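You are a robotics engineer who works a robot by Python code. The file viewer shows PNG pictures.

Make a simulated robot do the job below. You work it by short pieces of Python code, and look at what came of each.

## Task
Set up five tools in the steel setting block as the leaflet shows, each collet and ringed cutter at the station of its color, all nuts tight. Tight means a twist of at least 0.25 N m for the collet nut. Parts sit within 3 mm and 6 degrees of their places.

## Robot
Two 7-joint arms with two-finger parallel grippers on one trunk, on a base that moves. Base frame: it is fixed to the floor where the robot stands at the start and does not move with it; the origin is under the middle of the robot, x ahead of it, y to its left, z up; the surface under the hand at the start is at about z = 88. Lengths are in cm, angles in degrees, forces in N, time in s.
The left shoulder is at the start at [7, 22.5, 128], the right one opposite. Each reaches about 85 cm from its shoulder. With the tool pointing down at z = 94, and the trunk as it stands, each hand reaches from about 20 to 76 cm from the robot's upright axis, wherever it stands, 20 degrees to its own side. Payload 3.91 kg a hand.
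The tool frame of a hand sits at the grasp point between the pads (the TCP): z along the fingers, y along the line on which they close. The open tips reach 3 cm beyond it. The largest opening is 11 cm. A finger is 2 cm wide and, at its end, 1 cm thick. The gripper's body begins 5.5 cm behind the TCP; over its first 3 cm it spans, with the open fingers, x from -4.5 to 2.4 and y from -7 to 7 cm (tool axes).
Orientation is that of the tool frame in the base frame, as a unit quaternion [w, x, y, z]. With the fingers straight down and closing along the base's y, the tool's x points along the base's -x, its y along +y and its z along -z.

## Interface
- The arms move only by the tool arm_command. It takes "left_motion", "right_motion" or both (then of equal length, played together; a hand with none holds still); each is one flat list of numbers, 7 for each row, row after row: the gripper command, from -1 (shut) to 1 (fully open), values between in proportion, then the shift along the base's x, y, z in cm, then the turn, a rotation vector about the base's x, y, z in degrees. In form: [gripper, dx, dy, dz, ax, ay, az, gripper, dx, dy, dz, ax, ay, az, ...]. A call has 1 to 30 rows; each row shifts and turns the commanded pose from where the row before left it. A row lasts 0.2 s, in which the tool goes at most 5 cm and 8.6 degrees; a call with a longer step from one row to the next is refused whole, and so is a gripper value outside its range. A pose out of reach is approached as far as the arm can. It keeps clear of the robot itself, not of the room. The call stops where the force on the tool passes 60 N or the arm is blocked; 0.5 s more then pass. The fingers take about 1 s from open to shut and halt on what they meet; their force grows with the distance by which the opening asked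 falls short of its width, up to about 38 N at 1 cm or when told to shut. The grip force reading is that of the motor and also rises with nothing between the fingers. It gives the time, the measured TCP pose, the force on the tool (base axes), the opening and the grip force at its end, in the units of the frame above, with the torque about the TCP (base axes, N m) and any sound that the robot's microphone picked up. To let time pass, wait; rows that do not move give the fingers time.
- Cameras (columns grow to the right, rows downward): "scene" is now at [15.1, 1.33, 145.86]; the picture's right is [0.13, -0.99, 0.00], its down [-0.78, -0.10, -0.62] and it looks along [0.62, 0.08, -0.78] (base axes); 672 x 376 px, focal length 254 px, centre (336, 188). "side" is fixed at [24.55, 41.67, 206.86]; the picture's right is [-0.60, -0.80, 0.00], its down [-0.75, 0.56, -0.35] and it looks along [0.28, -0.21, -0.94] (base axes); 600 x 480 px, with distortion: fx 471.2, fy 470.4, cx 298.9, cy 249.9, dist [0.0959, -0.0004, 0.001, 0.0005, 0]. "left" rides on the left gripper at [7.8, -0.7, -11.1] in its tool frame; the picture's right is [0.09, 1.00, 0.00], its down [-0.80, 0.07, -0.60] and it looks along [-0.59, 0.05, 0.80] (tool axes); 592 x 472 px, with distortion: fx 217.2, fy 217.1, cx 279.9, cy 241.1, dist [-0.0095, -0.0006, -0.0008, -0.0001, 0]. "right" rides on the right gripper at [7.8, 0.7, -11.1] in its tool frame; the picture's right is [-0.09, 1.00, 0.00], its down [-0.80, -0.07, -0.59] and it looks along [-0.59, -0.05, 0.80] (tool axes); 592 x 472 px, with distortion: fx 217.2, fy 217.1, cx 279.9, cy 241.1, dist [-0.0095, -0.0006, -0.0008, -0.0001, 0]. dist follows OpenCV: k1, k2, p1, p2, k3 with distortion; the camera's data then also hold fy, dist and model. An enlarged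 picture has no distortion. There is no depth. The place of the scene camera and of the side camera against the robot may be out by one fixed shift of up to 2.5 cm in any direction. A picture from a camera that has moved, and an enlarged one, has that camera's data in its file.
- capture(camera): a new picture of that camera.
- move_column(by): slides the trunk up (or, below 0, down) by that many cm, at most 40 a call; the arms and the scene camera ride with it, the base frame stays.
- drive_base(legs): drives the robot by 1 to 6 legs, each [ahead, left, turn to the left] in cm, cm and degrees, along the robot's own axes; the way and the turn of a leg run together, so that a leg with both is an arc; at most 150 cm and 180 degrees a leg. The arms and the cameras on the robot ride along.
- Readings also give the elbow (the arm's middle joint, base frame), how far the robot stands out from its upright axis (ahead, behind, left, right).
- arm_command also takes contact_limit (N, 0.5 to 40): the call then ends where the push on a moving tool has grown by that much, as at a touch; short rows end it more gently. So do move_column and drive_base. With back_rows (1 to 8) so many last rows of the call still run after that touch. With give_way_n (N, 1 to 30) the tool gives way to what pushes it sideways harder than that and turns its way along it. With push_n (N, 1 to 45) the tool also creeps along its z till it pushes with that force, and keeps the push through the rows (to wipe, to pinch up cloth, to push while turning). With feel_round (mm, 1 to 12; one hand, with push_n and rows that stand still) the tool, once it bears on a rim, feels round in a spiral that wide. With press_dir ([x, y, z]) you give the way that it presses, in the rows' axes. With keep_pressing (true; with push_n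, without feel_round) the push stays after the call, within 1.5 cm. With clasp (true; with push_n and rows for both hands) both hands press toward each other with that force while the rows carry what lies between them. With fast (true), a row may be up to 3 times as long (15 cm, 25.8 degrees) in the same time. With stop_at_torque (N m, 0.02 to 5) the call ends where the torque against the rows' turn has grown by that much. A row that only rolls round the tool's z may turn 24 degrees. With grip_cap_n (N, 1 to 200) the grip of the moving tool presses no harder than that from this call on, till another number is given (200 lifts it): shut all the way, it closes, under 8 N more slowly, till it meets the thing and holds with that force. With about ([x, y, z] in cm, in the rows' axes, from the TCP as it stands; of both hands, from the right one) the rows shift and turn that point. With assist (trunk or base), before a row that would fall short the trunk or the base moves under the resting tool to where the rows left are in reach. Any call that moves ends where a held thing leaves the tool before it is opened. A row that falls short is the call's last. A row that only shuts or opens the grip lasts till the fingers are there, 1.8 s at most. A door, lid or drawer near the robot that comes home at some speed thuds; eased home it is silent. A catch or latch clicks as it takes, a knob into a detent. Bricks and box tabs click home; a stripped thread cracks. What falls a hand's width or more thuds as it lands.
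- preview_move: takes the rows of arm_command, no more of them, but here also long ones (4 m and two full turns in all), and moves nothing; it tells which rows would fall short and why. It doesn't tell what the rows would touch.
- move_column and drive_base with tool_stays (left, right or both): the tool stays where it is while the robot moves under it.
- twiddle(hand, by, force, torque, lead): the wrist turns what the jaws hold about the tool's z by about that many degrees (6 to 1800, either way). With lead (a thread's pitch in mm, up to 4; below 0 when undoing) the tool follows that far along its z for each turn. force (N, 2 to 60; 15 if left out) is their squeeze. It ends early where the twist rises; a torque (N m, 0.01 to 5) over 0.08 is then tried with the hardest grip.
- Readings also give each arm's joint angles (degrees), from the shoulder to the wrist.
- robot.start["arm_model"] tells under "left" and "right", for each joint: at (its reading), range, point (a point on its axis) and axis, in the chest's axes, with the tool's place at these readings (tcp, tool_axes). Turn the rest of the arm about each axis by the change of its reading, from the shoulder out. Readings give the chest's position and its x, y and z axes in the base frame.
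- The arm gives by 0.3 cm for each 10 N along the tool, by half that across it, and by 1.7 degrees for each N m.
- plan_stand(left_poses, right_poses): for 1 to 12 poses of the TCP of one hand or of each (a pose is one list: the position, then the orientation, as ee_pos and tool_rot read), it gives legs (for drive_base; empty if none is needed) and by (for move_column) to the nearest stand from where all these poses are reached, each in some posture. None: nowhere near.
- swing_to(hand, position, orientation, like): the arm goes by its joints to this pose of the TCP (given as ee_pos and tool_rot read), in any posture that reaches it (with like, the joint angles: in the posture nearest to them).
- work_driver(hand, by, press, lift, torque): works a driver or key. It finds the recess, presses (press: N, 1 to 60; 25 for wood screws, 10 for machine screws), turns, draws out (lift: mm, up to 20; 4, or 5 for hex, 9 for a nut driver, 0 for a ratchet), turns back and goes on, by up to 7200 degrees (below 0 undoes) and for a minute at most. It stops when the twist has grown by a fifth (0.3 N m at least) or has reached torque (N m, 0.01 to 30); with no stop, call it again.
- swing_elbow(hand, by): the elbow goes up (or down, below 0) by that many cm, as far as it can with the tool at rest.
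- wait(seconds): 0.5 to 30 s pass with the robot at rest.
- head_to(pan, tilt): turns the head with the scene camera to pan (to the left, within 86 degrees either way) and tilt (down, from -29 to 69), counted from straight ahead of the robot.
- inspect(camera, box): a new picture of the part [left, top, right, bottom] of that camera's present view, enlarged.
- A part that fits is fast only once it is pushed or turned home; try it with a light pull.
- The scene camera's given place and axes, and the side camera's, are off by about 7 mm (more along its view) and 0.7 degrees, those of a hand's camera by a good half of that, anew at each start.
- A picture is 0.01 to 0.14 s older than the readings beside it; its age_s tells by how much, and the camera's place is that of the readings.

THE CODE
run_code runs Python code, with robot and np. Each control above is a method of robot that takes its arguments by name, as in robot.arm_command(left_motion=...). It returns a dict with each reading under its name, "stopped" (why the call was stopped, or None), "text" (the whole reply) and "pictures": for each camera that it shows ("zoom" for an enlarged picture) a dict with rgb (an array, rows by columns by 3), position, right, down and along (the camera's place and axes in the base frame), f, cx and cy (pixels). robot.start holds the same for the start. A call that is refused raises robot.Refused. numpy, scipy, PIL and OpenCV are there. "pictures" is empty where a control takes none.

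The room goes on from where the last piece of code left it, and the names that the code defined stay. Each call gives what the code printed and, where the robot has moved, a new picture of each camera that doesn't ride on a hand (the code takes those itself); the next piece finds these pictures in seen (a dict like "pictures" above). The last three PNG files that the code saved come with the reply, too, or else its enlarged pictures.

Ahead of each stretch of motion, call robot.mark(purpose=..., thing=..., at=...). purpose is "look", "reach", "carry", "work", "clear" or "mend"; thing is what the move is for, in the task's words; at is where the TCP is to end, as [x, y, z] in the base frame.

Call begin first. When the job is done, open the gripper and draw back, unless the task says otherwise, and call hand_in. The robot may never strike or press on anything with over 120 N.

Request:
begin()

```text
The code runs in /workdir/runs/start0.
time: 0.0
left_ee_pos: [42.24, 28.14, 122.96]
left_tool_rot: [-0.001, 0.0, 1.0, 0.0]
left_force: [0.1, -0.4, 0.3]
left_moment: [0.01, 0.0, -0.01]
left_opening: 11.01
left_finger_force: 0.1
left_joint angles: [-16.2, 138.2, 34.5, 111.3, -78.5, 45.5, 138.2]
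left_elbow: [14.8, 41.52, 149.55]
right_ee_pos: [48.67, -15.18, 120.67]
right_tool_rot: [0.0, 0.0, 1.0, 0.001]
right_force: [0.0, 0.0, -0.1]
right_moment: [-0.01, 0.0, 0.03]
right_opening: 10.96
right_finger_force: 0.2
right_joint angles: [135.9, 28.8, -117.8, 95.8, -83.7, 38.5, 149.3]
right_elbow: [26.39, -35.61, 146.89]
trunk travel left (down, up): [-77.5, 16.5]
robot x, y, heading: [-0.2, -0.15, 0.0]
stands out: [53.7, 26.5, 49.8, 43.0]
chest position: [0.49, 0.13, 128.02]
chest axes: [[1.0, 0.0, -0.0037], [0.0, 1.0, -0.0005], [0.0037, 0.0005, 1.0]]
head pan, tilt: [7.5, 51.4]
at 0 s; pictures: scene, side
```

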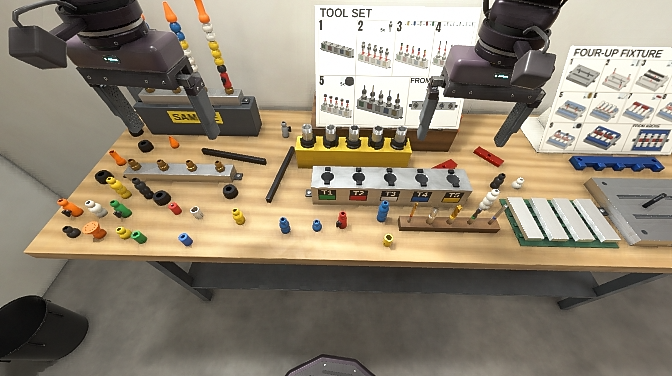

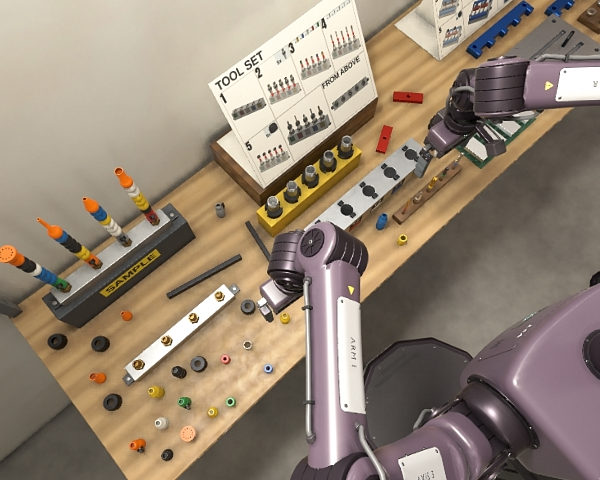

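```python
from PIL import Image
import cv2
def save(p,name,scale=1):
    im=Image.fromarray(p['rgb'])
    if scale!=1: im=im.resize((int(im.width*scale),int(im.height*scale)),Image.LANCZOS)
    im.save(name)
def zoom(cam,box,name):
    r=robot.inspect(camera=cam,box=box)
    p=r['pictures']['zoom']
    save(p,name)
    return p
print(robot.start.keys())
p=zoom('scene',[305,0,485,135],'a.png'); print(p['rgb'].shape, {k:v for k,v in p.items() if k!='rgb'})
p=zoom('side',[200,0,390,190],'b.png')
p=zoom('scene',[290,110,510,250],'c.png')
print(robot.start['arm_model'])
```

```text
dict_keys(['stopped', 'text', 'time', 'left_ee_pos', 'left_tool_rot', 'left_force', 'left_moment', 'left_opening', 'left_finger_force', 'left_joint angles', 'left_elbow', 'right_ee_pos', 'right_tool_rot', 'right_force', 'right_moment', 'right_opening', 'right_finger_force', 'right_joint angles', 'right_elbow', 'trunk travel left (down, up)', 'robot x, y, heading', 'stands out', 'chest position', 'chest axes', 'head pan, tilt', 'pictures', 'arm_model'])
(376, 672, 3) {'position': array([ 15.1 ,   1.33, 145.86]), 'right': array([ 1.298e-01, -9.915e-01,  1.000e-04]), 'down': array([-0.7772, -0.1018, -0.6209]), 'along': array([ 0.6157,  0.0806, -0.7839]), 'f': 707.7, 'cx': 171.7, 'cy': 523.6, 'age_s': 0.046}
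{'left': {'at': [-16.23, 138.21, 34.52, 111.34, -78.55, 45.51, 138.19], 'range': [[-66.0, 170.0], [-23.0, 147.0], [-147.0, 147.0], [2.0, 144.0], [-84.0, 84.0], [-115.0, 115.0], [-172.0, 172.0]], 'point': [[6.52, 15.43, 0.05], [6.52, 22.43, 0.06], [8.37, 28.42, 6.51], [14.48, 41.57, 21.84], [37.18, 24.37, 19.43], [41.2, 27.94, 14.21], [41.23, 27.95, 8.71]], 'axis': [[0.0, -1.0, -0.0005], [0.9612, 0.0002, -0.2758], [-0.2057, -0.6661, -0.717], [0.3933, 0.6146, -0.6838], [-0.5177, -0.4666, -0.7171], [-0.6666, 0.7454, -0.0037], [-0.0065, -0.0008, 1.0]], 'slides': [False, False, False, False, False, False, False], 'tcp': [41.32, 27.96, -4.79], 'tool_axes': [[-1.0, -0.0001, -0.0065], [-0.0001, 1.0, 0.0008], [0.0065, 0.0008, -1.0]]}, 'right': {'at': [135.9, 28.82, -117.75, 95.81, -83.74, 38.5, 149.29], 'range': [[-66.0, 170.0], [-23.0, 147.0], [-147.0, 147.0], [2.0, 144.0], [-84.0, 84.0], [-115.0, 115.0], [-172.0, 172.0]], 'point': [[6.52, -15.57, 0.04], [6.52, -22.57, 0.03], [11.99, -26.91, 5.71], [26.01, -35.49, 18.94], [43.49, -12.91, 17.94], [47.55, -15.28, 12.1], [47.59, -15.27, 6.6]], 'axis': [[0.0, -1.0, -0.0005], [0.7207, 0.0004, -0.6933], [0.6074, -0.4823, 0.6312], [-0.4822, 0.4076, 0.7755], [0.6682, -0.4014, 0.6264], [0.5106, 0.8598, 0.0062], [0.0075, 0.0027, -1.0]], 'slides': [False, False, False, False, False, False, False], 'tcp': [47.69, -15.23, -6.9], 'tool_axes': [[-1.0, 0.0, -0.0075], [0.0, 1.0, 0.0027], [0.0075, 0.0027, -1.0]]}}
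at 0 s; pictures: a.png, b.png, c.png
```

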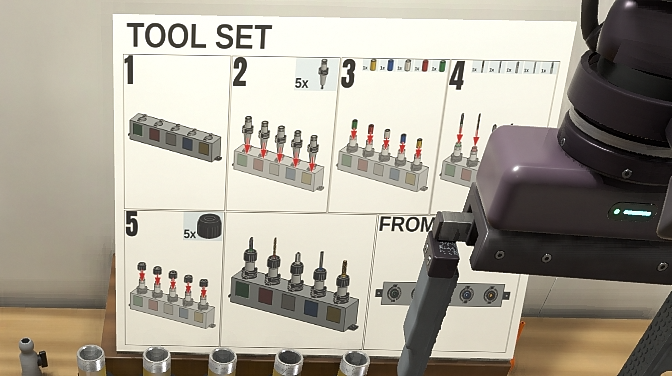

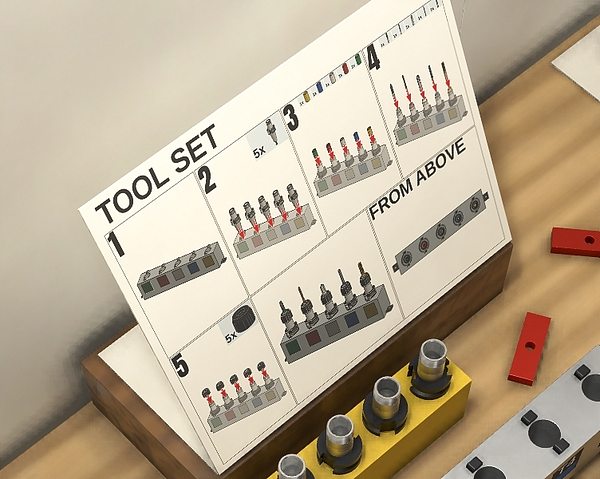

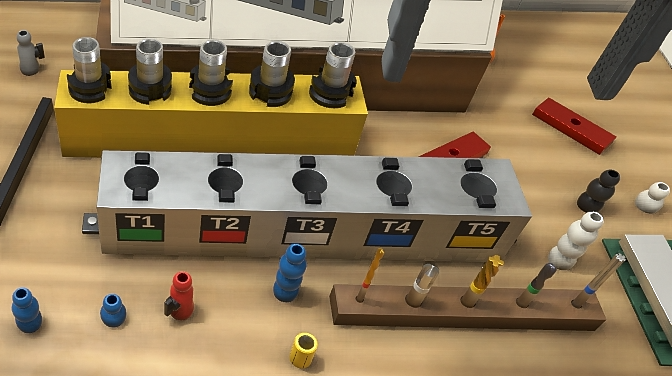

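```python
p=zoom('scene',[40,150,260,273],'a.png')
p=zoom('side',[30,290,300,480],'b.png')
p=zoom('scene',[390,180,510,247],'c.png')
```

```text
at 0 s; pictures: a.png, b.png, c.png
```

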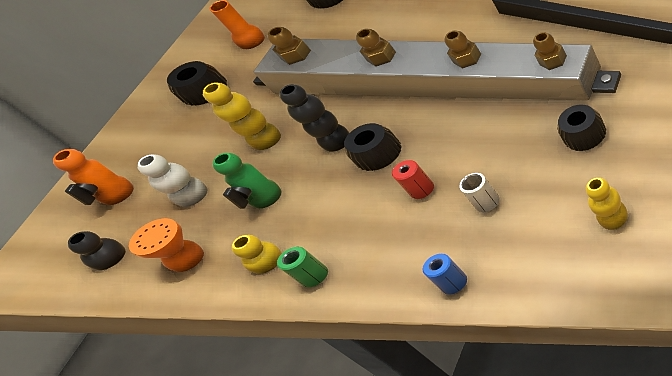

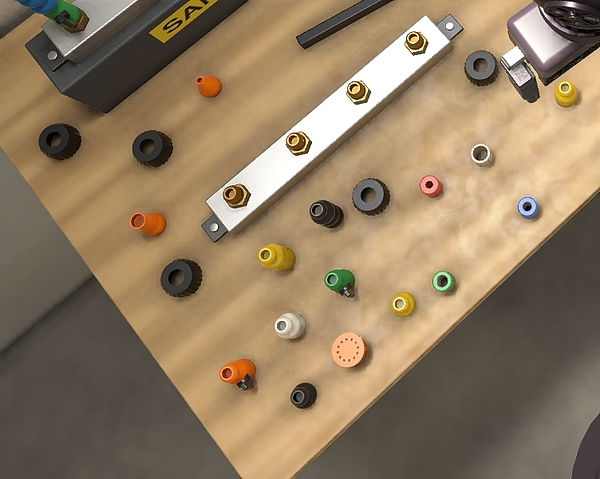

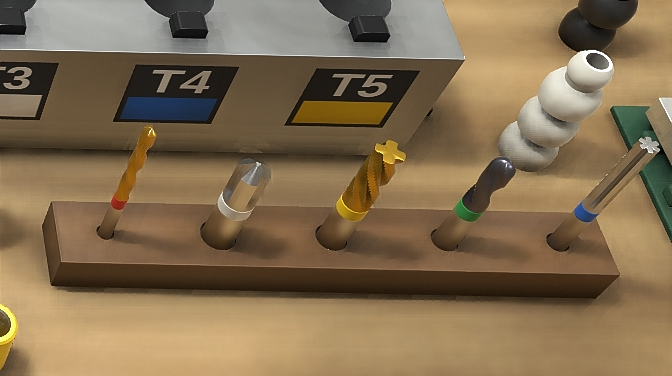

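```python
p=zoom('scene',[315,10,427,73],'a.png')
p=zoom('scene',[315,68,427,131],'b.png')
p=zoom('side',[285,0,385,80],'c.png')
```

```text
at 0 s; pictures: a.png, b.png, c.png
```

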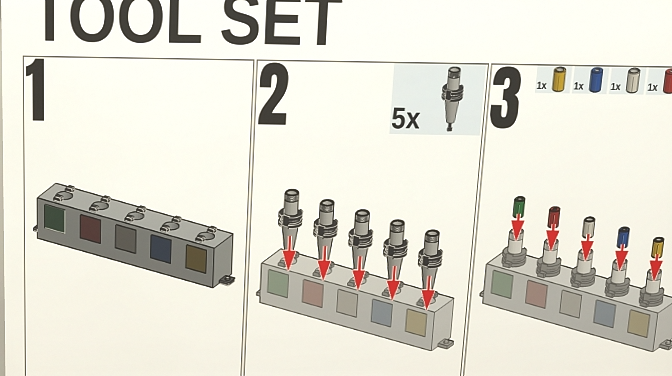

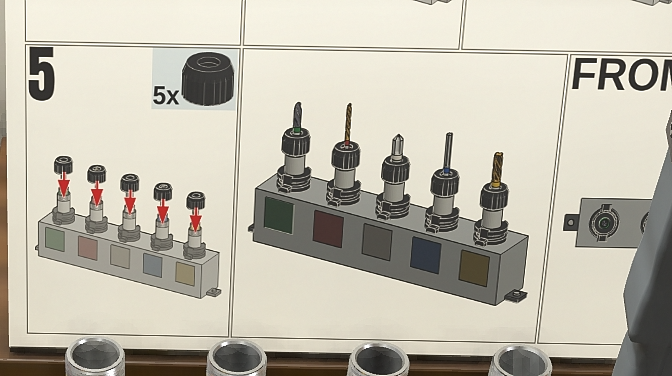

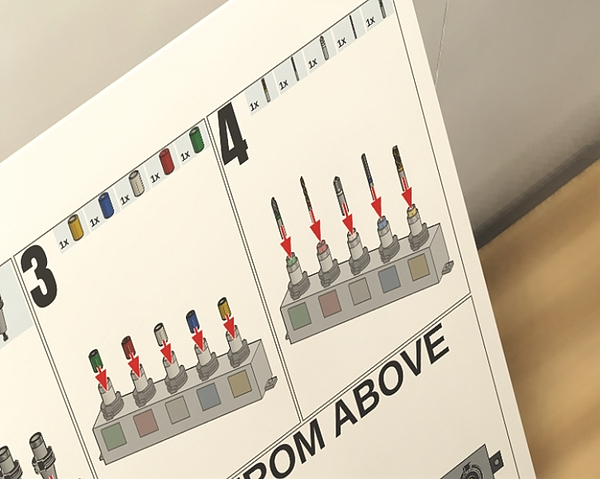

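```python
def cap(cam):
    r=robot.capture(camera=cam)
    return r['pictures'][cam]
L0=cap('left'); R0=cap('right')
save(L0,'a.png',1.6); save(R0,'b.png',1.6)
for P in (L0,R0): print({k:v for k,v in P.items() if k!='rgb'})
S0=robot.start['pictures']['scene']; D0=robot.start['pictures']['side']
for P in (S0,D0): print({k:v for k,v in P.items() if k!='rgb'})
p=zoom('side',[250,120,430,264],'c.png')
```

```text
{'position': array([ 34.5 ,  27.44, 134.06]), 'right': array([-8.750e-02,  9.962e-01,  1.000e-04]), 'down': array([0.8016, 0.0703, 0.5937]), 'along': array([ 0.5914,  0.052 , -0.8047]), 'f': 217.2, 'cx': 279.9, 'cy': 241.1, 'fy': 217.1, 'dist': array([-0.0095, -0.0006, -0.0008, -0.0001,  0.    ]), 'model': 'radial', 'age_s': 0.039}
{'position': array([ 40.81, -14.47, 131.88]), 'right': array([0.0885, 0.9961, 0.002 ]), 'down': array([ 0.8004, -0.0723,  0.5951]), 'along': array([ 0.5929, -0.051 , -0.8037]), 'f': 217.2, 'cx': 279.9, 'cy': 241.1, 'fy': 217.1, 'dist': array([-0.0095, -0.0006, -0.0008, -0.0001,  0.    ]), 'model': 'radial', 'age_s': 0.032}
{'position': array([ 15.1 ,   1.33, 145.86]), 'right': array([ 1.298e-01, -9.915e-01,  1.000e-04]), 'down': array([-0.7772, -0.1018, -0.6209]), 'along': array([ 0.6157,  0.0806, -0.7839]), 'f': 254.1, 'cx': 336.0, 'cy': 188.0, 'age_s': 0.046}
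{'position': array([ 24.55,  41.67, 206.86]), 'right': array([-0.5984, -0.8012,  0.    ]), 'down': array([-0.7511,  0.561 , -0.3481]), 'along': array([ 0.2789, -0.2083, -0.9375]), 'f': 471.2, 'cx': 298.9, 'cy': 249.9, 'fy': 470.4, 'dist': array([ 0.0959, -0.0004,  0.001 ,  0.0005,  0.    ]), 'model': 'radial', 'age_s': 0.079}
at 0 s; pictures: a.png, b.png, c.png
```

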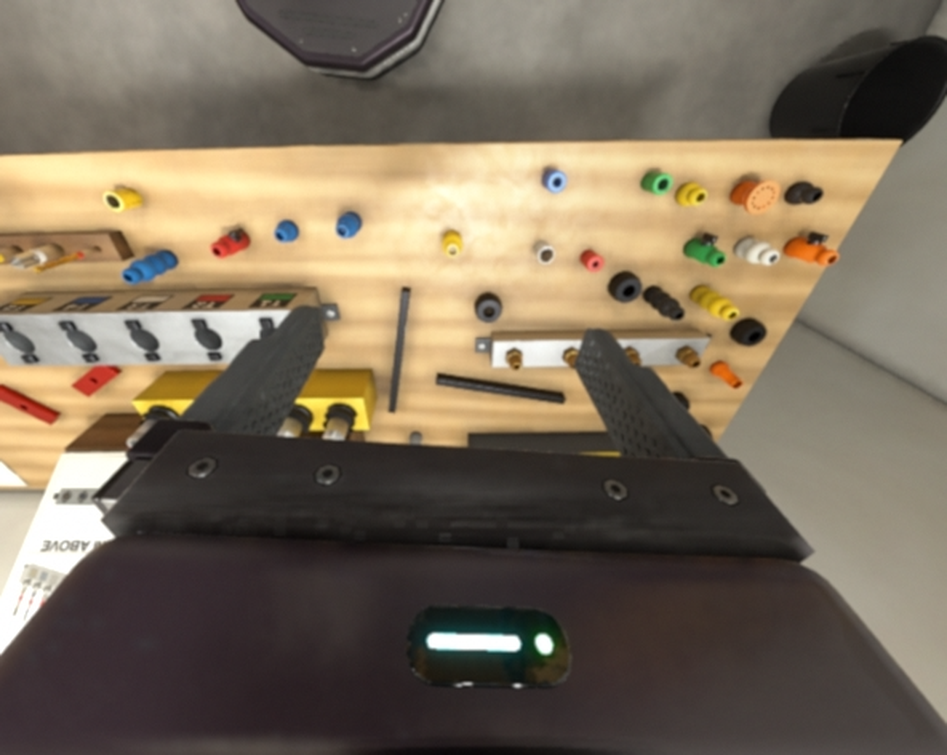

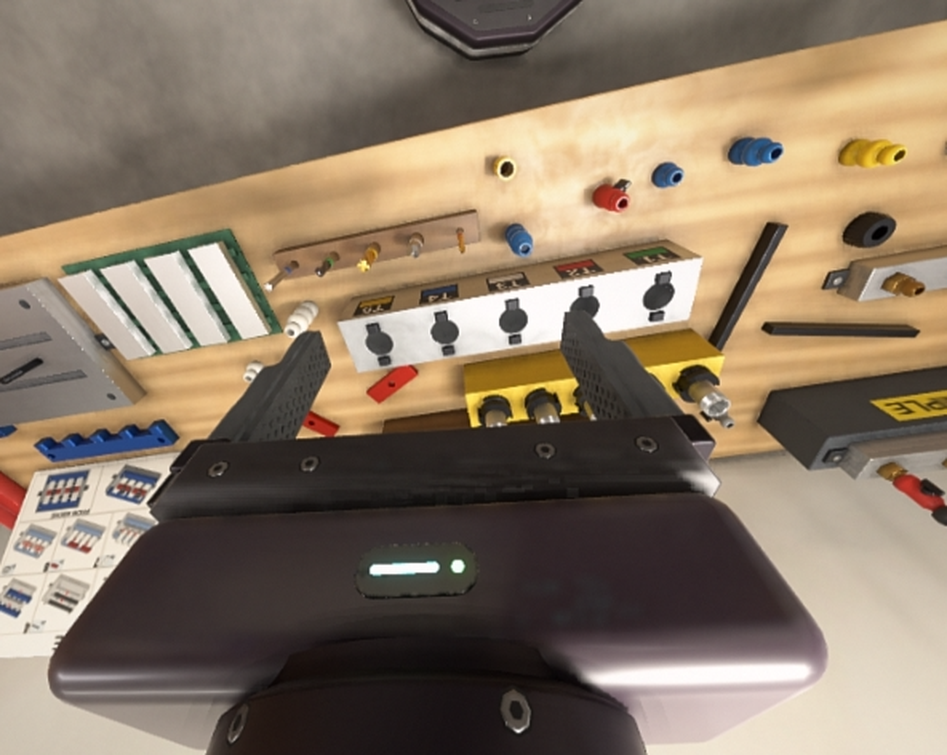

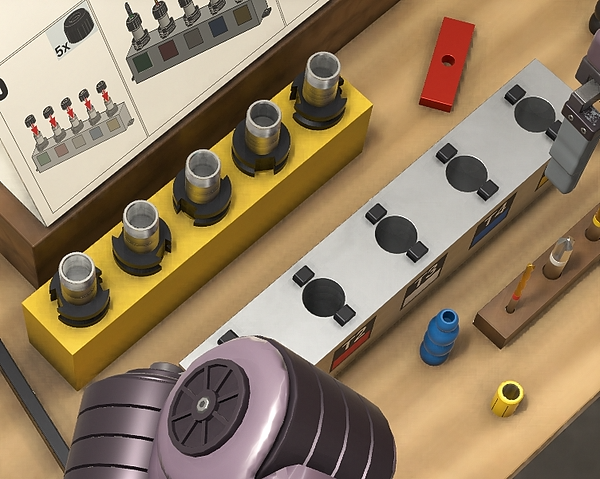

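```python
def ray(P,u,v):
    fx=P['f']; fy=P.get('fy',fx)
    x=(u-P['cx'])/fx; y=(v-P['cy'])/fy
    if P.get('dist') is not None:
        K=np.array([[fx,0,P['cx']],[0,fy,P['cy']],[0,0,1.]])
        x,y=cv2.undistortPoints(np.array([[[u,v]]],float),K,np.array(P['dist'],float))[0,0]
    d=x*np.array(P['right'])+y*np.array(P['down'])+np.array(P['along'])
    return np.array(P['position'],float),d/np.linalg.norm(d)
def onz(P,u,v,z):
    o,d=ray(P,u,v); return o+d*(z-o[2])/d[2]
def proj(P,X):
    X=np.atleast_2d(np.array(X,float))-P['position']
    z=X@P['along']; x=X@P['right']/z; y=X@P['down']/z
    if P.get('dist') is not None:
        k1,k2,p1,p2,k3=P['dist']; r2=x*x+y*y; s=1+k1*r2+k2*r2**2+k3*r2**3
        x,y=x*s+2*p1*x*y+p2*(r2+2*x*x), y*s+p1*(r2+2*y*y)+2*p2*x*y
    return np.squeeze(np.stack([P['f']*x+P['cx'],P.get('fy',P['f'])*y+P['cy']],-1))
def tri(obs):
    A=np.zeros((3,3)); b=np.zeros(3); rs=[]
    for P,u,v in obs:
        o,d=ray(P,u,v); M=np.eye(3)-np.outer(d,d); A+=M; b+=M@o; rs.append((o,M))
    X=np.linalg.solve(A,b)
    return X,[round(float(np.linalg.norm(M@(X-o))),2) for o,M in rs]
np.set_printoptions(precision=2,suppress=True,linewidth=150)
Z={}
Z['s_hold']=zoom('scene',[295,112,415,179],'a.png')
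Z['d_hold']=zoom('side',[255,130,375,226],'b.png')
Z['r_blk']=zoom('right',[200,120,460,327],'c.png')
for k in Z: print(k,Z[k]['rgb'].shape,{kk:v for kk,v in Z[k].items() if kk!='rgb'})
```

```text
s_hold (376, 672, 3) {'position': array([ 15.1 ,   1.33, 145.86]), 'right': array([ 0.13, -0.99,  0.  ]), 'down': array([-0.78, -0.1 , -0.62]), 'along': array([ 0.62,  0.08, -0.78]), 'f': 1423.0, 'cx': 229.6, 'cy': 426.0, 'age_s': 0.046}
d_hold (479, 600, 3) {'position': array([ 24.55,  41.67, 206.86]), 'right': array([-0.6, -0.8,  0. ]), 'down': array([-0.75,  0.56, -0.35]), 'along': array([ 0.28, -0.21, -0.94]), 'f': 2361.1, 'cx': 219.6, 'cy': 598.3, 'age_s': 0.079}
r_blk (476, 592, 3) {'position': array([ 40.81, -14.47, 131.88]), 'right': array([0.09, 1.  , 0.  ]), 'down': array([ 0.8 , -0.07,  0.6 ]), 'along': array([ 0.59, -0.05, -0.8 ]), 'f': 490.6, 'cx': 181.0, 'cy': 277.8, 'age_s': 0.032}
at 0 s; pictures: a.png, b.png, c.png
```

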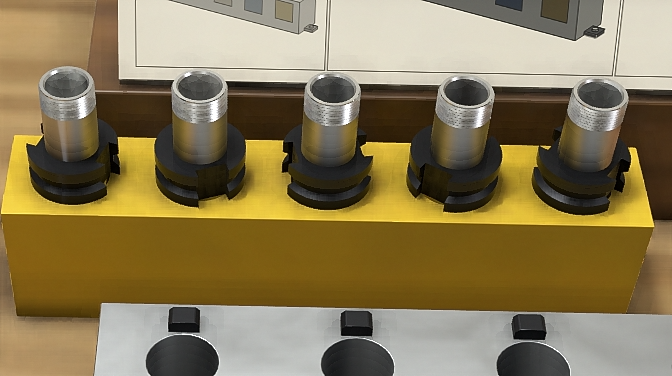

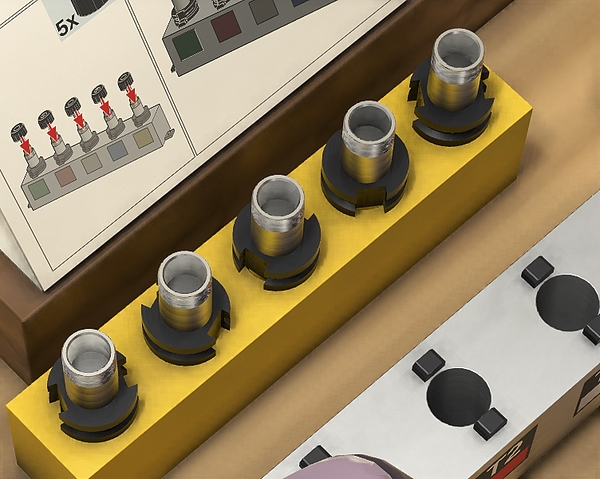

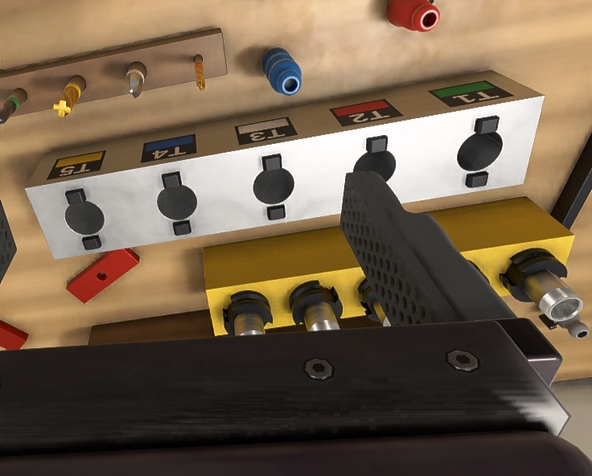

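```python
Z['s_blk']=zoom('scene',[300,140,480,241],'a.png')
Z['l_blk']=zoom('left',[0,150,240,300],'b.png')
Z['d_blk']=zoom('side',[310,130,440,234],'c.png')
s=[(67,82),(199,85),(333,88),(466,91),(601,94)]
d=[(88,353),(185,272),(278,197),(369,122),(459,49)]
for a,b in zip(s,d): print(tri([(Z['s_hold'],*a),(Z['d_hold'],*b)]))
print(tri([(Z['s_hold'],*s[0]),(Z['d_hold'],*d[0]),(Z['r_blk'],565,305)]))
print(tri([(Z['s_hold'],357,364),(Z['d_hold'],459,397),(Z['r_blk'],375,167)]))
print(tri([(Z['s_hold'],533,368),(Z['d_hold'],567,302),(Z['r_blk'],273,186)]))
```

```text
(array([ 69.61,  16.17, 102.3 ]), [0.29, 0.29])
(array([ 70.35,   9.76, 102.25]), [0.36, 0.36])
(array([ 71.11,   3.36, 102.07]), [0.29, 0.29])
(array([ 71.89,  -3.06, 101.93]), [0.29, 0.29])
(array([ 72.62,  -9.57, 101.81]), [0.26, 0.26])
(array([ 70.37,  15.93, 100.72]), [0.97, 0.39, 0.85])
(array([59.15,  0.35, 94.84]), [0.83, 0.35, 0.78])
(array([60.16, -7.86, 94.66]), [0.78, 0.27, 0.75])
at 0 s; pictures: a.png, b.png, c.png
```

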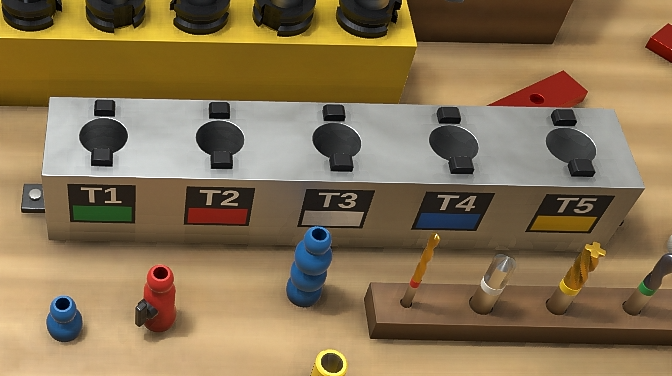

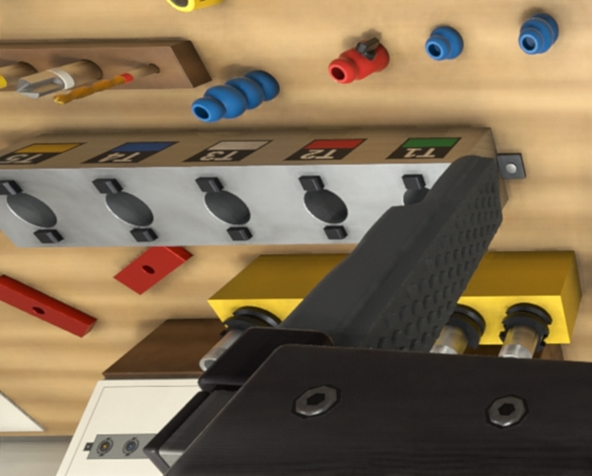

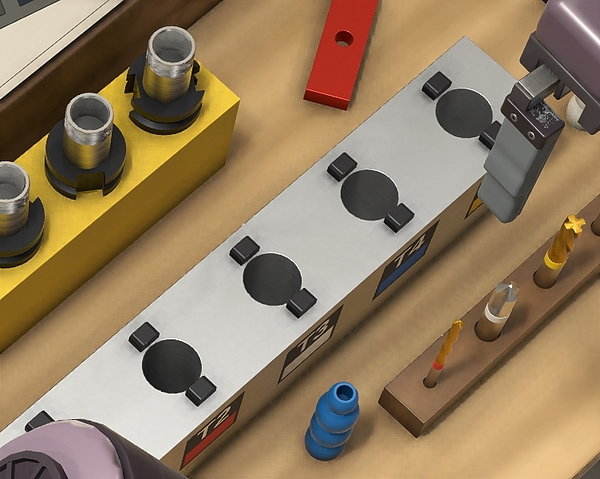

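```python
from scipy.ndimage import map_coordinates, gaussian_filter
from scipy.optimize import least_squares
from scipy.spatial.transform import Rotation as Rot
SZ={'scene':(672,376),'side':(600,480),'left':(592,472),'right':(592,472)}
def zat(cam,Pfull,X,k=6):
    u,v=proj(Pfull,X); W,H=SZ[cam]; w,h=W/k,H/k
    l=int(round(np.clip(u-w/2,0,W-w))); t=int(round(np.clip(v-h/2,0,H-h)))
    r=robot.inspect(camera=cam,box=[l,t,min(W,int(l+round(w))),min(H,int(t+round(h)))])
    p=r['pictures']['zoom']; p['cam']=cam
    return p
def crop(P,X,half,out=240,marks=(),label=None):
    u,v=proj(P,X); s=out/(2*half)
    M=np.array([[s,0,out/2-s*u],[0,s,out/2-s*v]])
    im=cv2.warpAffine(P['rgb'],M,(out,out),flags=cv2.INTER_CUBIC)
    for pts,col in marks:
        for q in np.atleast_2d(pts):
            qq=M@np.array([q[0],q[1],1]); cv2.circle(im,(int(round(qq[0])),int(round(qq[1]))),1,col,-1) if out>300 else cv2.circle(im,(int(round(qq[0])),int(round(qq[1]))),0,col,-1)
    if label: cv2.putText(im,label,(3,14),cv2.FONT_HERSHEY_SIMPLEX,0.45,(255,0,255),1)
    return im
def montage(ims,name,n=5):
    while len(ims)%n: ims=ims+[np.zeros_like(ims[0])]
    Image.fromarray(np.vstack([np.hstack(ims[i:i+n]) for i in range(0,len(ims),n)])).save(name)
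def circ(C,r,n=72,a0=0,a1=360):
    a=np.radians(np.linspace(a0,a1,n,endpoint=False)); return np.array(C)+np.stack([r*np.cos(a),r*np.sin(a),0*a],1)
FULL={'scene':S0,'side':D0,'left':L0,'right':R0}
# rough places
def sp(u,v,z): return onz(S0,u,v,z)
rough={}
for n,(a,b,c) in {'c_yellow':((388,237),(403,239),(None)),'c_red':((172.5,205),(226,359),None),'c_white':((195,210),(248,344),None),'c_blue':((183,236),(268,368),None),'c_green':((135.5,234.5),(231,401),None),
  'n1':((230,188),(247,306),None),'n2':((160,194),(198,363),None),'n3':((101,174),(111,401),None),'n4':((146,145),(99,343),None)}.items():
    X,e=tri([(S0,*a),(D0,*b)]); rough[n]=X; print(n,X,e)
rough['n5']=onz(D0,56.5,340,rough['n4'][2]); print(rough['n5'],proj(S0,rough['n5']))
for i,(a,b) in enumerate(zip([(104,135),(220,138),(337,141),(454,143),(572,146)],[None,(171,366),(272,279),(369,194),(464,112)])):
    rough['T%d'%(i+1)]=onz(Z['s_blk'],*a,95.0); print(rough['T%d'%(i+1)])
for i,(a,b) in enumerate(zip(s,d)): rough['H%d'%(i+1)]=tri([(Z['s_hold'],*a),(Z['d_hold'],*b)])[0]
ZZ={}
for n,X in rough.items():
    for cam in FULL:
        u,v=proj(FULL[cam],X); W,H=SZ[cam]
        if 0<u<W and 0<v<H: ZZ[n,cam]=zat(cam,FULL[cam],X)
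names=list(rough)
for nm,cams,sub in (('a.png',FULL,names[:5]),('b.png',FULL,names[5:10]),('c.png',FULL,names[10:15])):
    ims=[]
    for cam in cams:
        for n in sub:
            if (n,cam) in ZZ:
                P=ZZ[n,cam]; half=4*P['f']/((rough[n]-P['position'])@P['along'])
                ims.append(crop(P,rough[n],half,240,label=n+' '+cam))
            else: ims.append(np.zeros((240,240,3),np.uint8))
    montage(ims,nm)
```

```text
c_yellow [44.82 -7.37 91.65] [0.24, 0.24]
c_red [46.28 46.76 93.02] [0.45, 0.45]
c_white [46.01 40.73 92.54] [0.6, 0.6]
c_blue [38.65 40.05 92.66] [0.5, 0.5]
c_green [37.62 50.99 92.91] [0.64, 0.64]
n1 [54.39 35.52 91.43] [0.31, 0.31]
n2 [49.62 52.54 92.26] [0.47, 0.47]
n3 [54.07 72.44 92.61] [0.71, 0.71]
n4 [68.05 68.81 91.17] [0.55, 0.55]
[75.2  76.01 91.17] [140.02 127.79]
[58.7   9.26 95.  ]
[59.49  1.05 95.  ]
[60.28 -7.18 95.  ]
[ 61.17 -15.38  95.  ]
[ 61.97 -23.61  95.  ]
at 0 s; pictures: a.png, b.png, c.png
```

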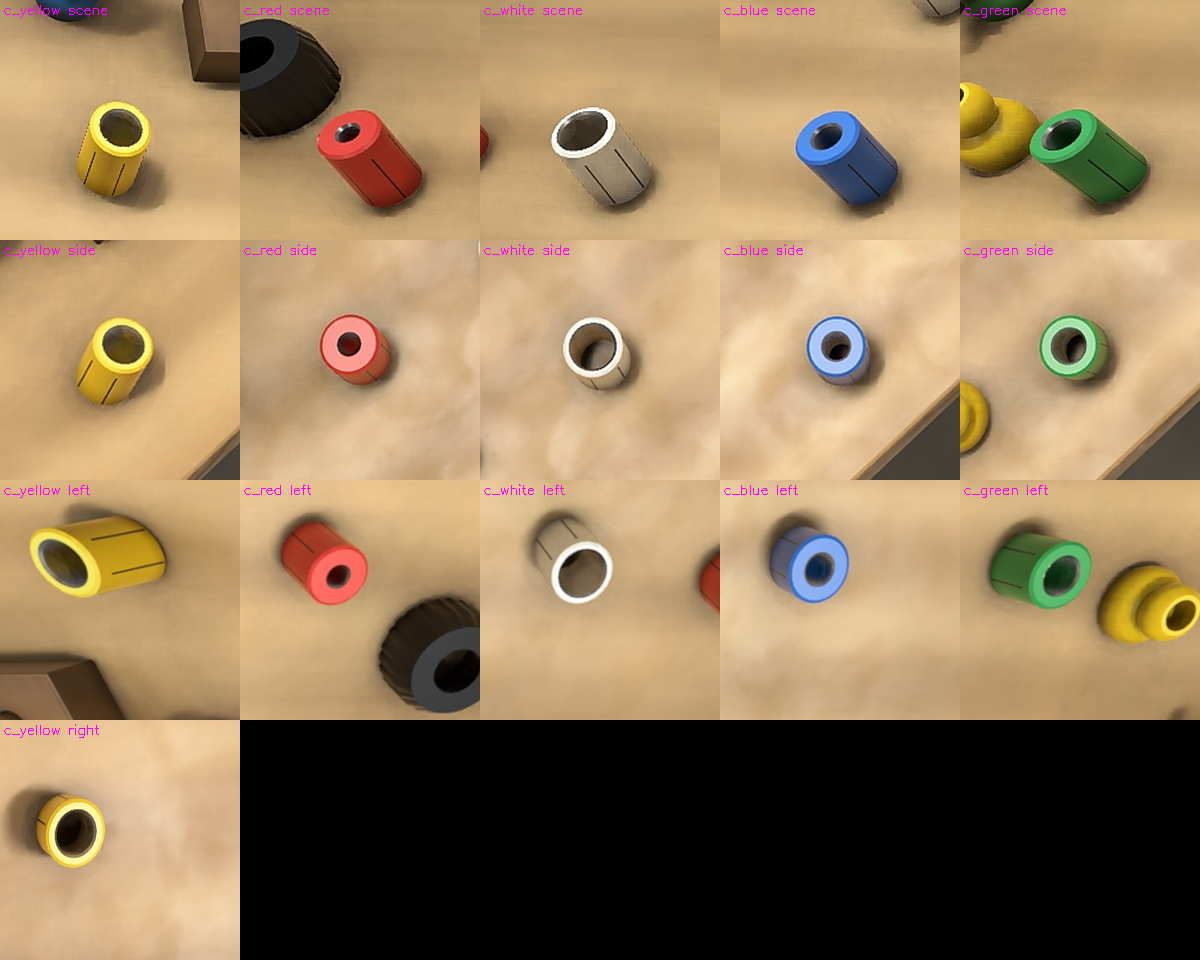

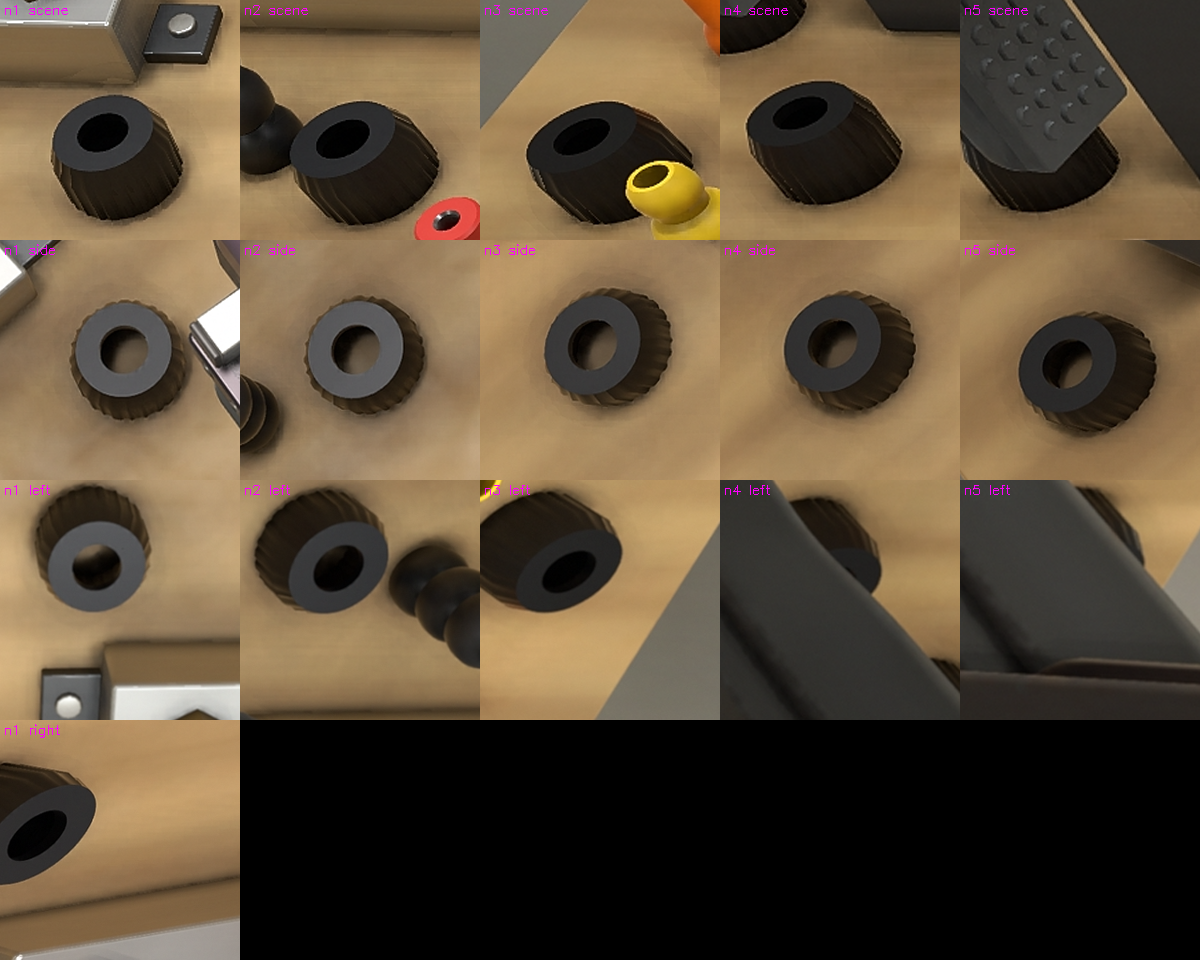

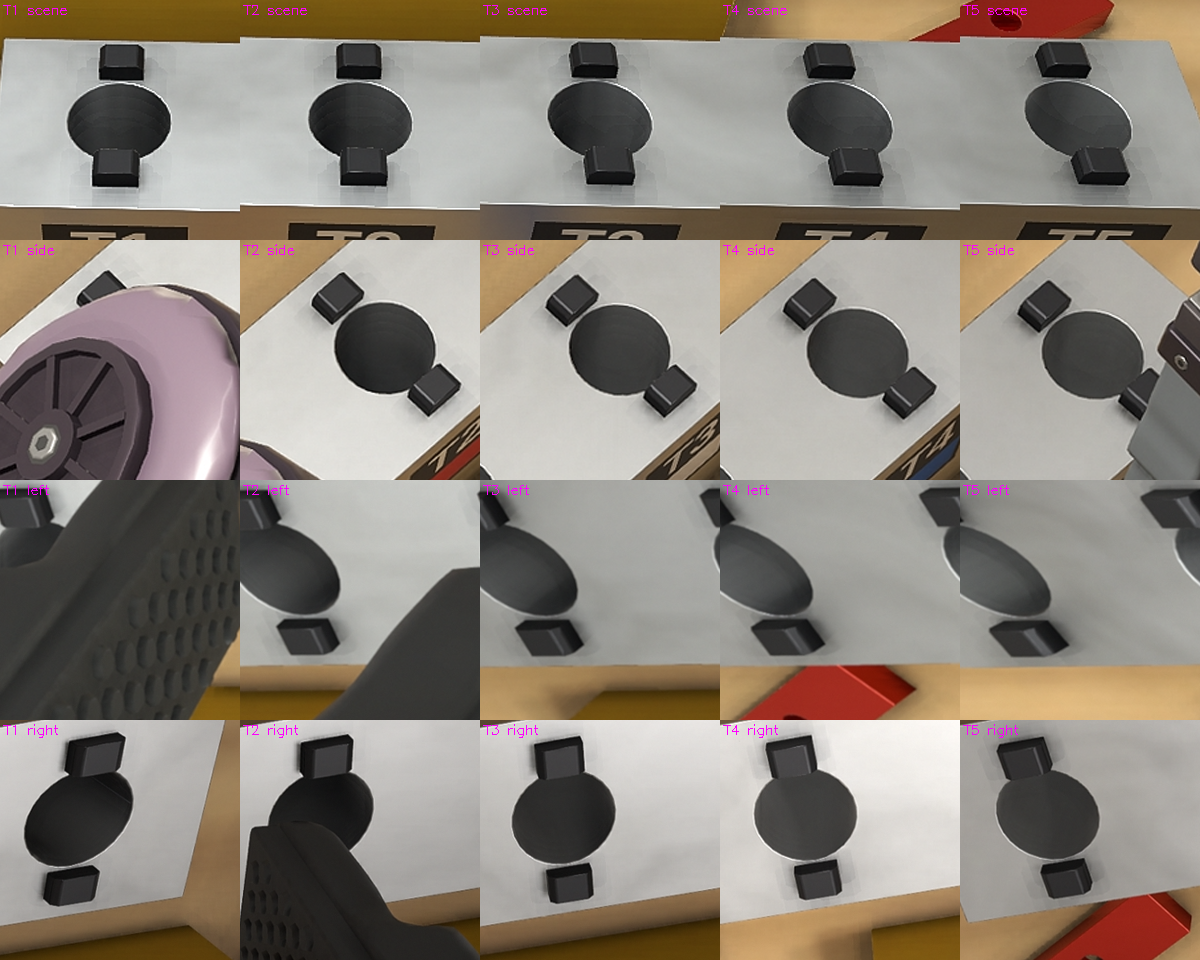

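```python
def gray(P,sig=0.8):
    k='g%.1f'%sig
    if k not in P: P[k]=np.stack([gaussian_filter(P['rgb'][...,c].astype(float),sig) for c in range(3)],-1)
    return P[k]
def onzv(P,uv,z): return np.array([onz(P,u,v,z) for u,v in uv])
def fitc(P,C,r,pol=0,w=(0.3,0.15,0.08),n=90,fixr=False,arc=None,sig=0.8):
    """horizontal circle at height C[2]; pol +1: brighter outside, -1: darker outside, 0: colour edge"""
    G=gray(P,sig); C=np.array(C,float)
    a=np.radians(np.linspace(*(arc or (0,360)),n,endpoint=False)); e=np.stack([np.cos(a),np.sin(a),0*a],1)
    for ww in w:
        t=np.linspace(-ww,ww,41)
        pts=C+e[:,None,:]*(r+t)[None,:,None]
        uv=proj(P,pts.reshape(-1,3))
        val=np.stack([map_coordinates(G[...,c],[uv[:,1],uv[:,0]],order=1,mode='nearest') for c in range(3)],-1).reshape(n,41,3)
        g=np.gradient(val,axis=1)
        sc=np.linalg.norm(g,axis=2) if pol==0 else pol*g.mean(2)
        i=np.clip(sc.argmax(1),1,39); ar=np.arange(n)
        s0,s1,s2=sc[ar,i-1],sc[ar,i],sc[ar,i+1]
        off=np.clip(0.5*(s0-s2)/np.minimum(s0-2*s1+s2,-1e-6),-1,1)
        tt=t[i]+off*(t[1]-t[0]); E=C+e*(r+tt)[:,None]
        ok=s1>0.3*np.percentile(s1,70)
        f=lambda p:(np.linalg.norm(E[ok,:2]-p[:2],axis=1)-(r if fixr else p[2]))
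        so=least_squares(f,[C[0],C[1],r],loss='cauchy',f_scale=0.025)
        C[:2]=so.x[:2]; r=r if fixr else so.x[2]
    res=f(so.x)
    return C,r,float(np.median(np.abs(res))),E[ok]
init={'c_yellow':[(120,128),(123,345),(63,563),(75,832)],'c_red':[(348,132),(349,344),(338,575),None],'c_white':[(583,131),(592,346),(581,572),None],'c_blue':[(827,137),(836,346),(819,568),None],'c_green':[(1062,134),(1068,346),(1061,575),None],
'n1':[(102,132),(123,349),(96,566),(37,834)],'n2':[(342,139),(355,349),(338,567),None],'n3':[(581,137),(592,344),(568,571),None],'n4':[(800,113),(832,343),None,None],'n5':[None,(1067,363),None,None],
'T1':[(119,121),None,None,(78,817)],'T2':[(360,121),(385,348),(289,568),None],'T3':[(600,120),(620,349),(521,569),(563,817)],'T4':[(840,120),(858,352),(751,570),(805,814)],'T5':[(1078,119),(1092,354),(985,570),(1047,814)]}
obs={}; ims=[]
for n,l in init.items():
    for cam,q in zip(FULL,l):
        if q is None: continue
        P=ZZ[n,cam]; half=4*P['f']/((rough[n]-P['position'])@P['along'])
        uv=proj(P,rough[n])+(np.array(q)%240-120)*half/120
        z={'c':91.0,'n':90.3,'T':94.0}[n[0]]
        C=onz(P,*uv,z)
        if n[0]=='T': C,r,e,E=fitc(P,C,1.7,+1)
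        elif n[0]=='n': C,r,e,E=fitc(P,C,0.8,+1,w=(0.2,0.1,0.06))
        else:
            r0={'c_yellow':0.7,'c_red':0.4,'c_white':0.8,'c_blue':0.5,'c_green':0.6}[n]
            C,r,e,E=fitc(P,C,r0,+1,w=(0.12,0.08,0.06))
        obs[n,cam]=(P,*proj(P,C)); print(n,cam,C,round(r,2),round(e,3))
        ims.append(crop(P,C,half*0.6,160,[(proj(P,circ(C,r,36)),(255,0,0)),(proj(P,C),(0,255,0))],label=n+' '+cam))
montage(ims,'a.png',8)
ims=[]
for n in names[15:]:
    for cam in ('scene','side','right'):
        if cam=='right' and n!='H1': continue
        P=ZZ[n,cam]; half=4*P['f']/((rough[n]-P['position'])@P['along'])
        ims.append(crop(P,rough[n]-[0,0,2],half*1.2,300,label=n+cam))
montage(ims,'b.png',4)
```

```text
c_yellow scene [44.91 -7.5  91.  ] 0.72 0.009
c_yellow side [45.31 -8.11 91.  ] 0.71 0.007
c_yellow left [43.99 -9.31 91.  ] 0.72 0.007
c_yellow right [44.56 -8.78 91.  ] 0.7 0.004
c_red scene [46.94 48.68 91.  ] 0.41 0.011
c_red side [47.35 46.86 91.  ] 0.41 0.005
c_red left [46.13 46.67 91.  ] 0.4 0.007
c_white scene [46.42 42.29 91.  ] 0.83 0.01
c_white side [46.83 40.67 91.  ] 0.81 0.005
c_white left [45.61 40.38 91.  ] 0.81 0.005
c_blue scene [38.75 41.44 91.  ] 0.51 0.007
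c_blue side [39.33 39.88 91.  ] 0.51 0.007
c_blue left [37.97 39.59 91.  ] 0.51 0.007
c_green scene [37.85 53.09 91.  ] 0.62 0.011
c_green side [38.47 51.2  91.  ] 0.61 0.005
c_green left [37.12 51.1  91.  ] 0.61 0.012
n1 scene [54.62 36.63 90.3 ] 0.83 0.01
n1 side [54.91 35.16 90.3 ] 0.83 0.011
n1 left [53.8  34.75 90.3 ] 0.82 0.008
n1 right [54.36 33.97 90.3 ] 0.81 0.007
n2 scene [50.06 54.57 90.3 ] 0.84 0.012
n2 side [50.45 52.66 90.3 ] 0.82 0.01
n2 left [49.28 52.5  90.3 ] 0.82 0.007
n3 scene [54.98 75.64 90.3 ] 0.85 0.016
n3 side [55.28 73.03 90.3 ] 0.82 0.005
n3 left [54.19 73.15 90.3 ] 0.82 0.008
n4 scene [69.06 71.45 90.3 ] 0.84 0.019
n4 side [69.05 68.95 90.3 ] 0.82 0.013
n5 side [75.75 76.67 90.3 ] 0.82 0.008
T1 scene [59.48  9.45 94.  ] 1.76 0.009
T1 right [58.24  8.24 94.  ] 1.73 0.007
T2 scene [60.34  1.06 94.  ] 1.75 0.01
T2 side [59.67 -0.26 94.  ] 1.7 0.007
T2 left [59.11 -1.83 94.  ] 1.76 0.007
T3 scene [61.2  -7.32 94.  ] 1.74 0.011
T3 side [60.52 -8.39 94.  ] 1.7 0.008
T3 left [ 59.98 -10.34  94.  ] 1.76 0.009
T3 right [59.85 -8.26 94.  ] 1.73 0.005
T4 scene [ 62.06 -15.68  94.  ] 1.74 0.012
T4 side [ 61.36 -16.54  94.  ] 1.7 0.009
T4 left [ 60.88 -18.87  94.  ] 1.76 0.009
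T4 right [ 60.66 -16.51  94.  ] 1.73 0.006
T5 scene [ 62.91 -24.02  94.  ] 1.74 0.014
T5 side [ 62.22 -24.66  94.  ] 1.7 0.01
T5 left [ 61.76 -27.38  94.  ] 1.76 0.014
T5 right [ 61.46 -24.76  94.  ] 1.73 0.005
at 0 s; pictures: a.png, b.png
```

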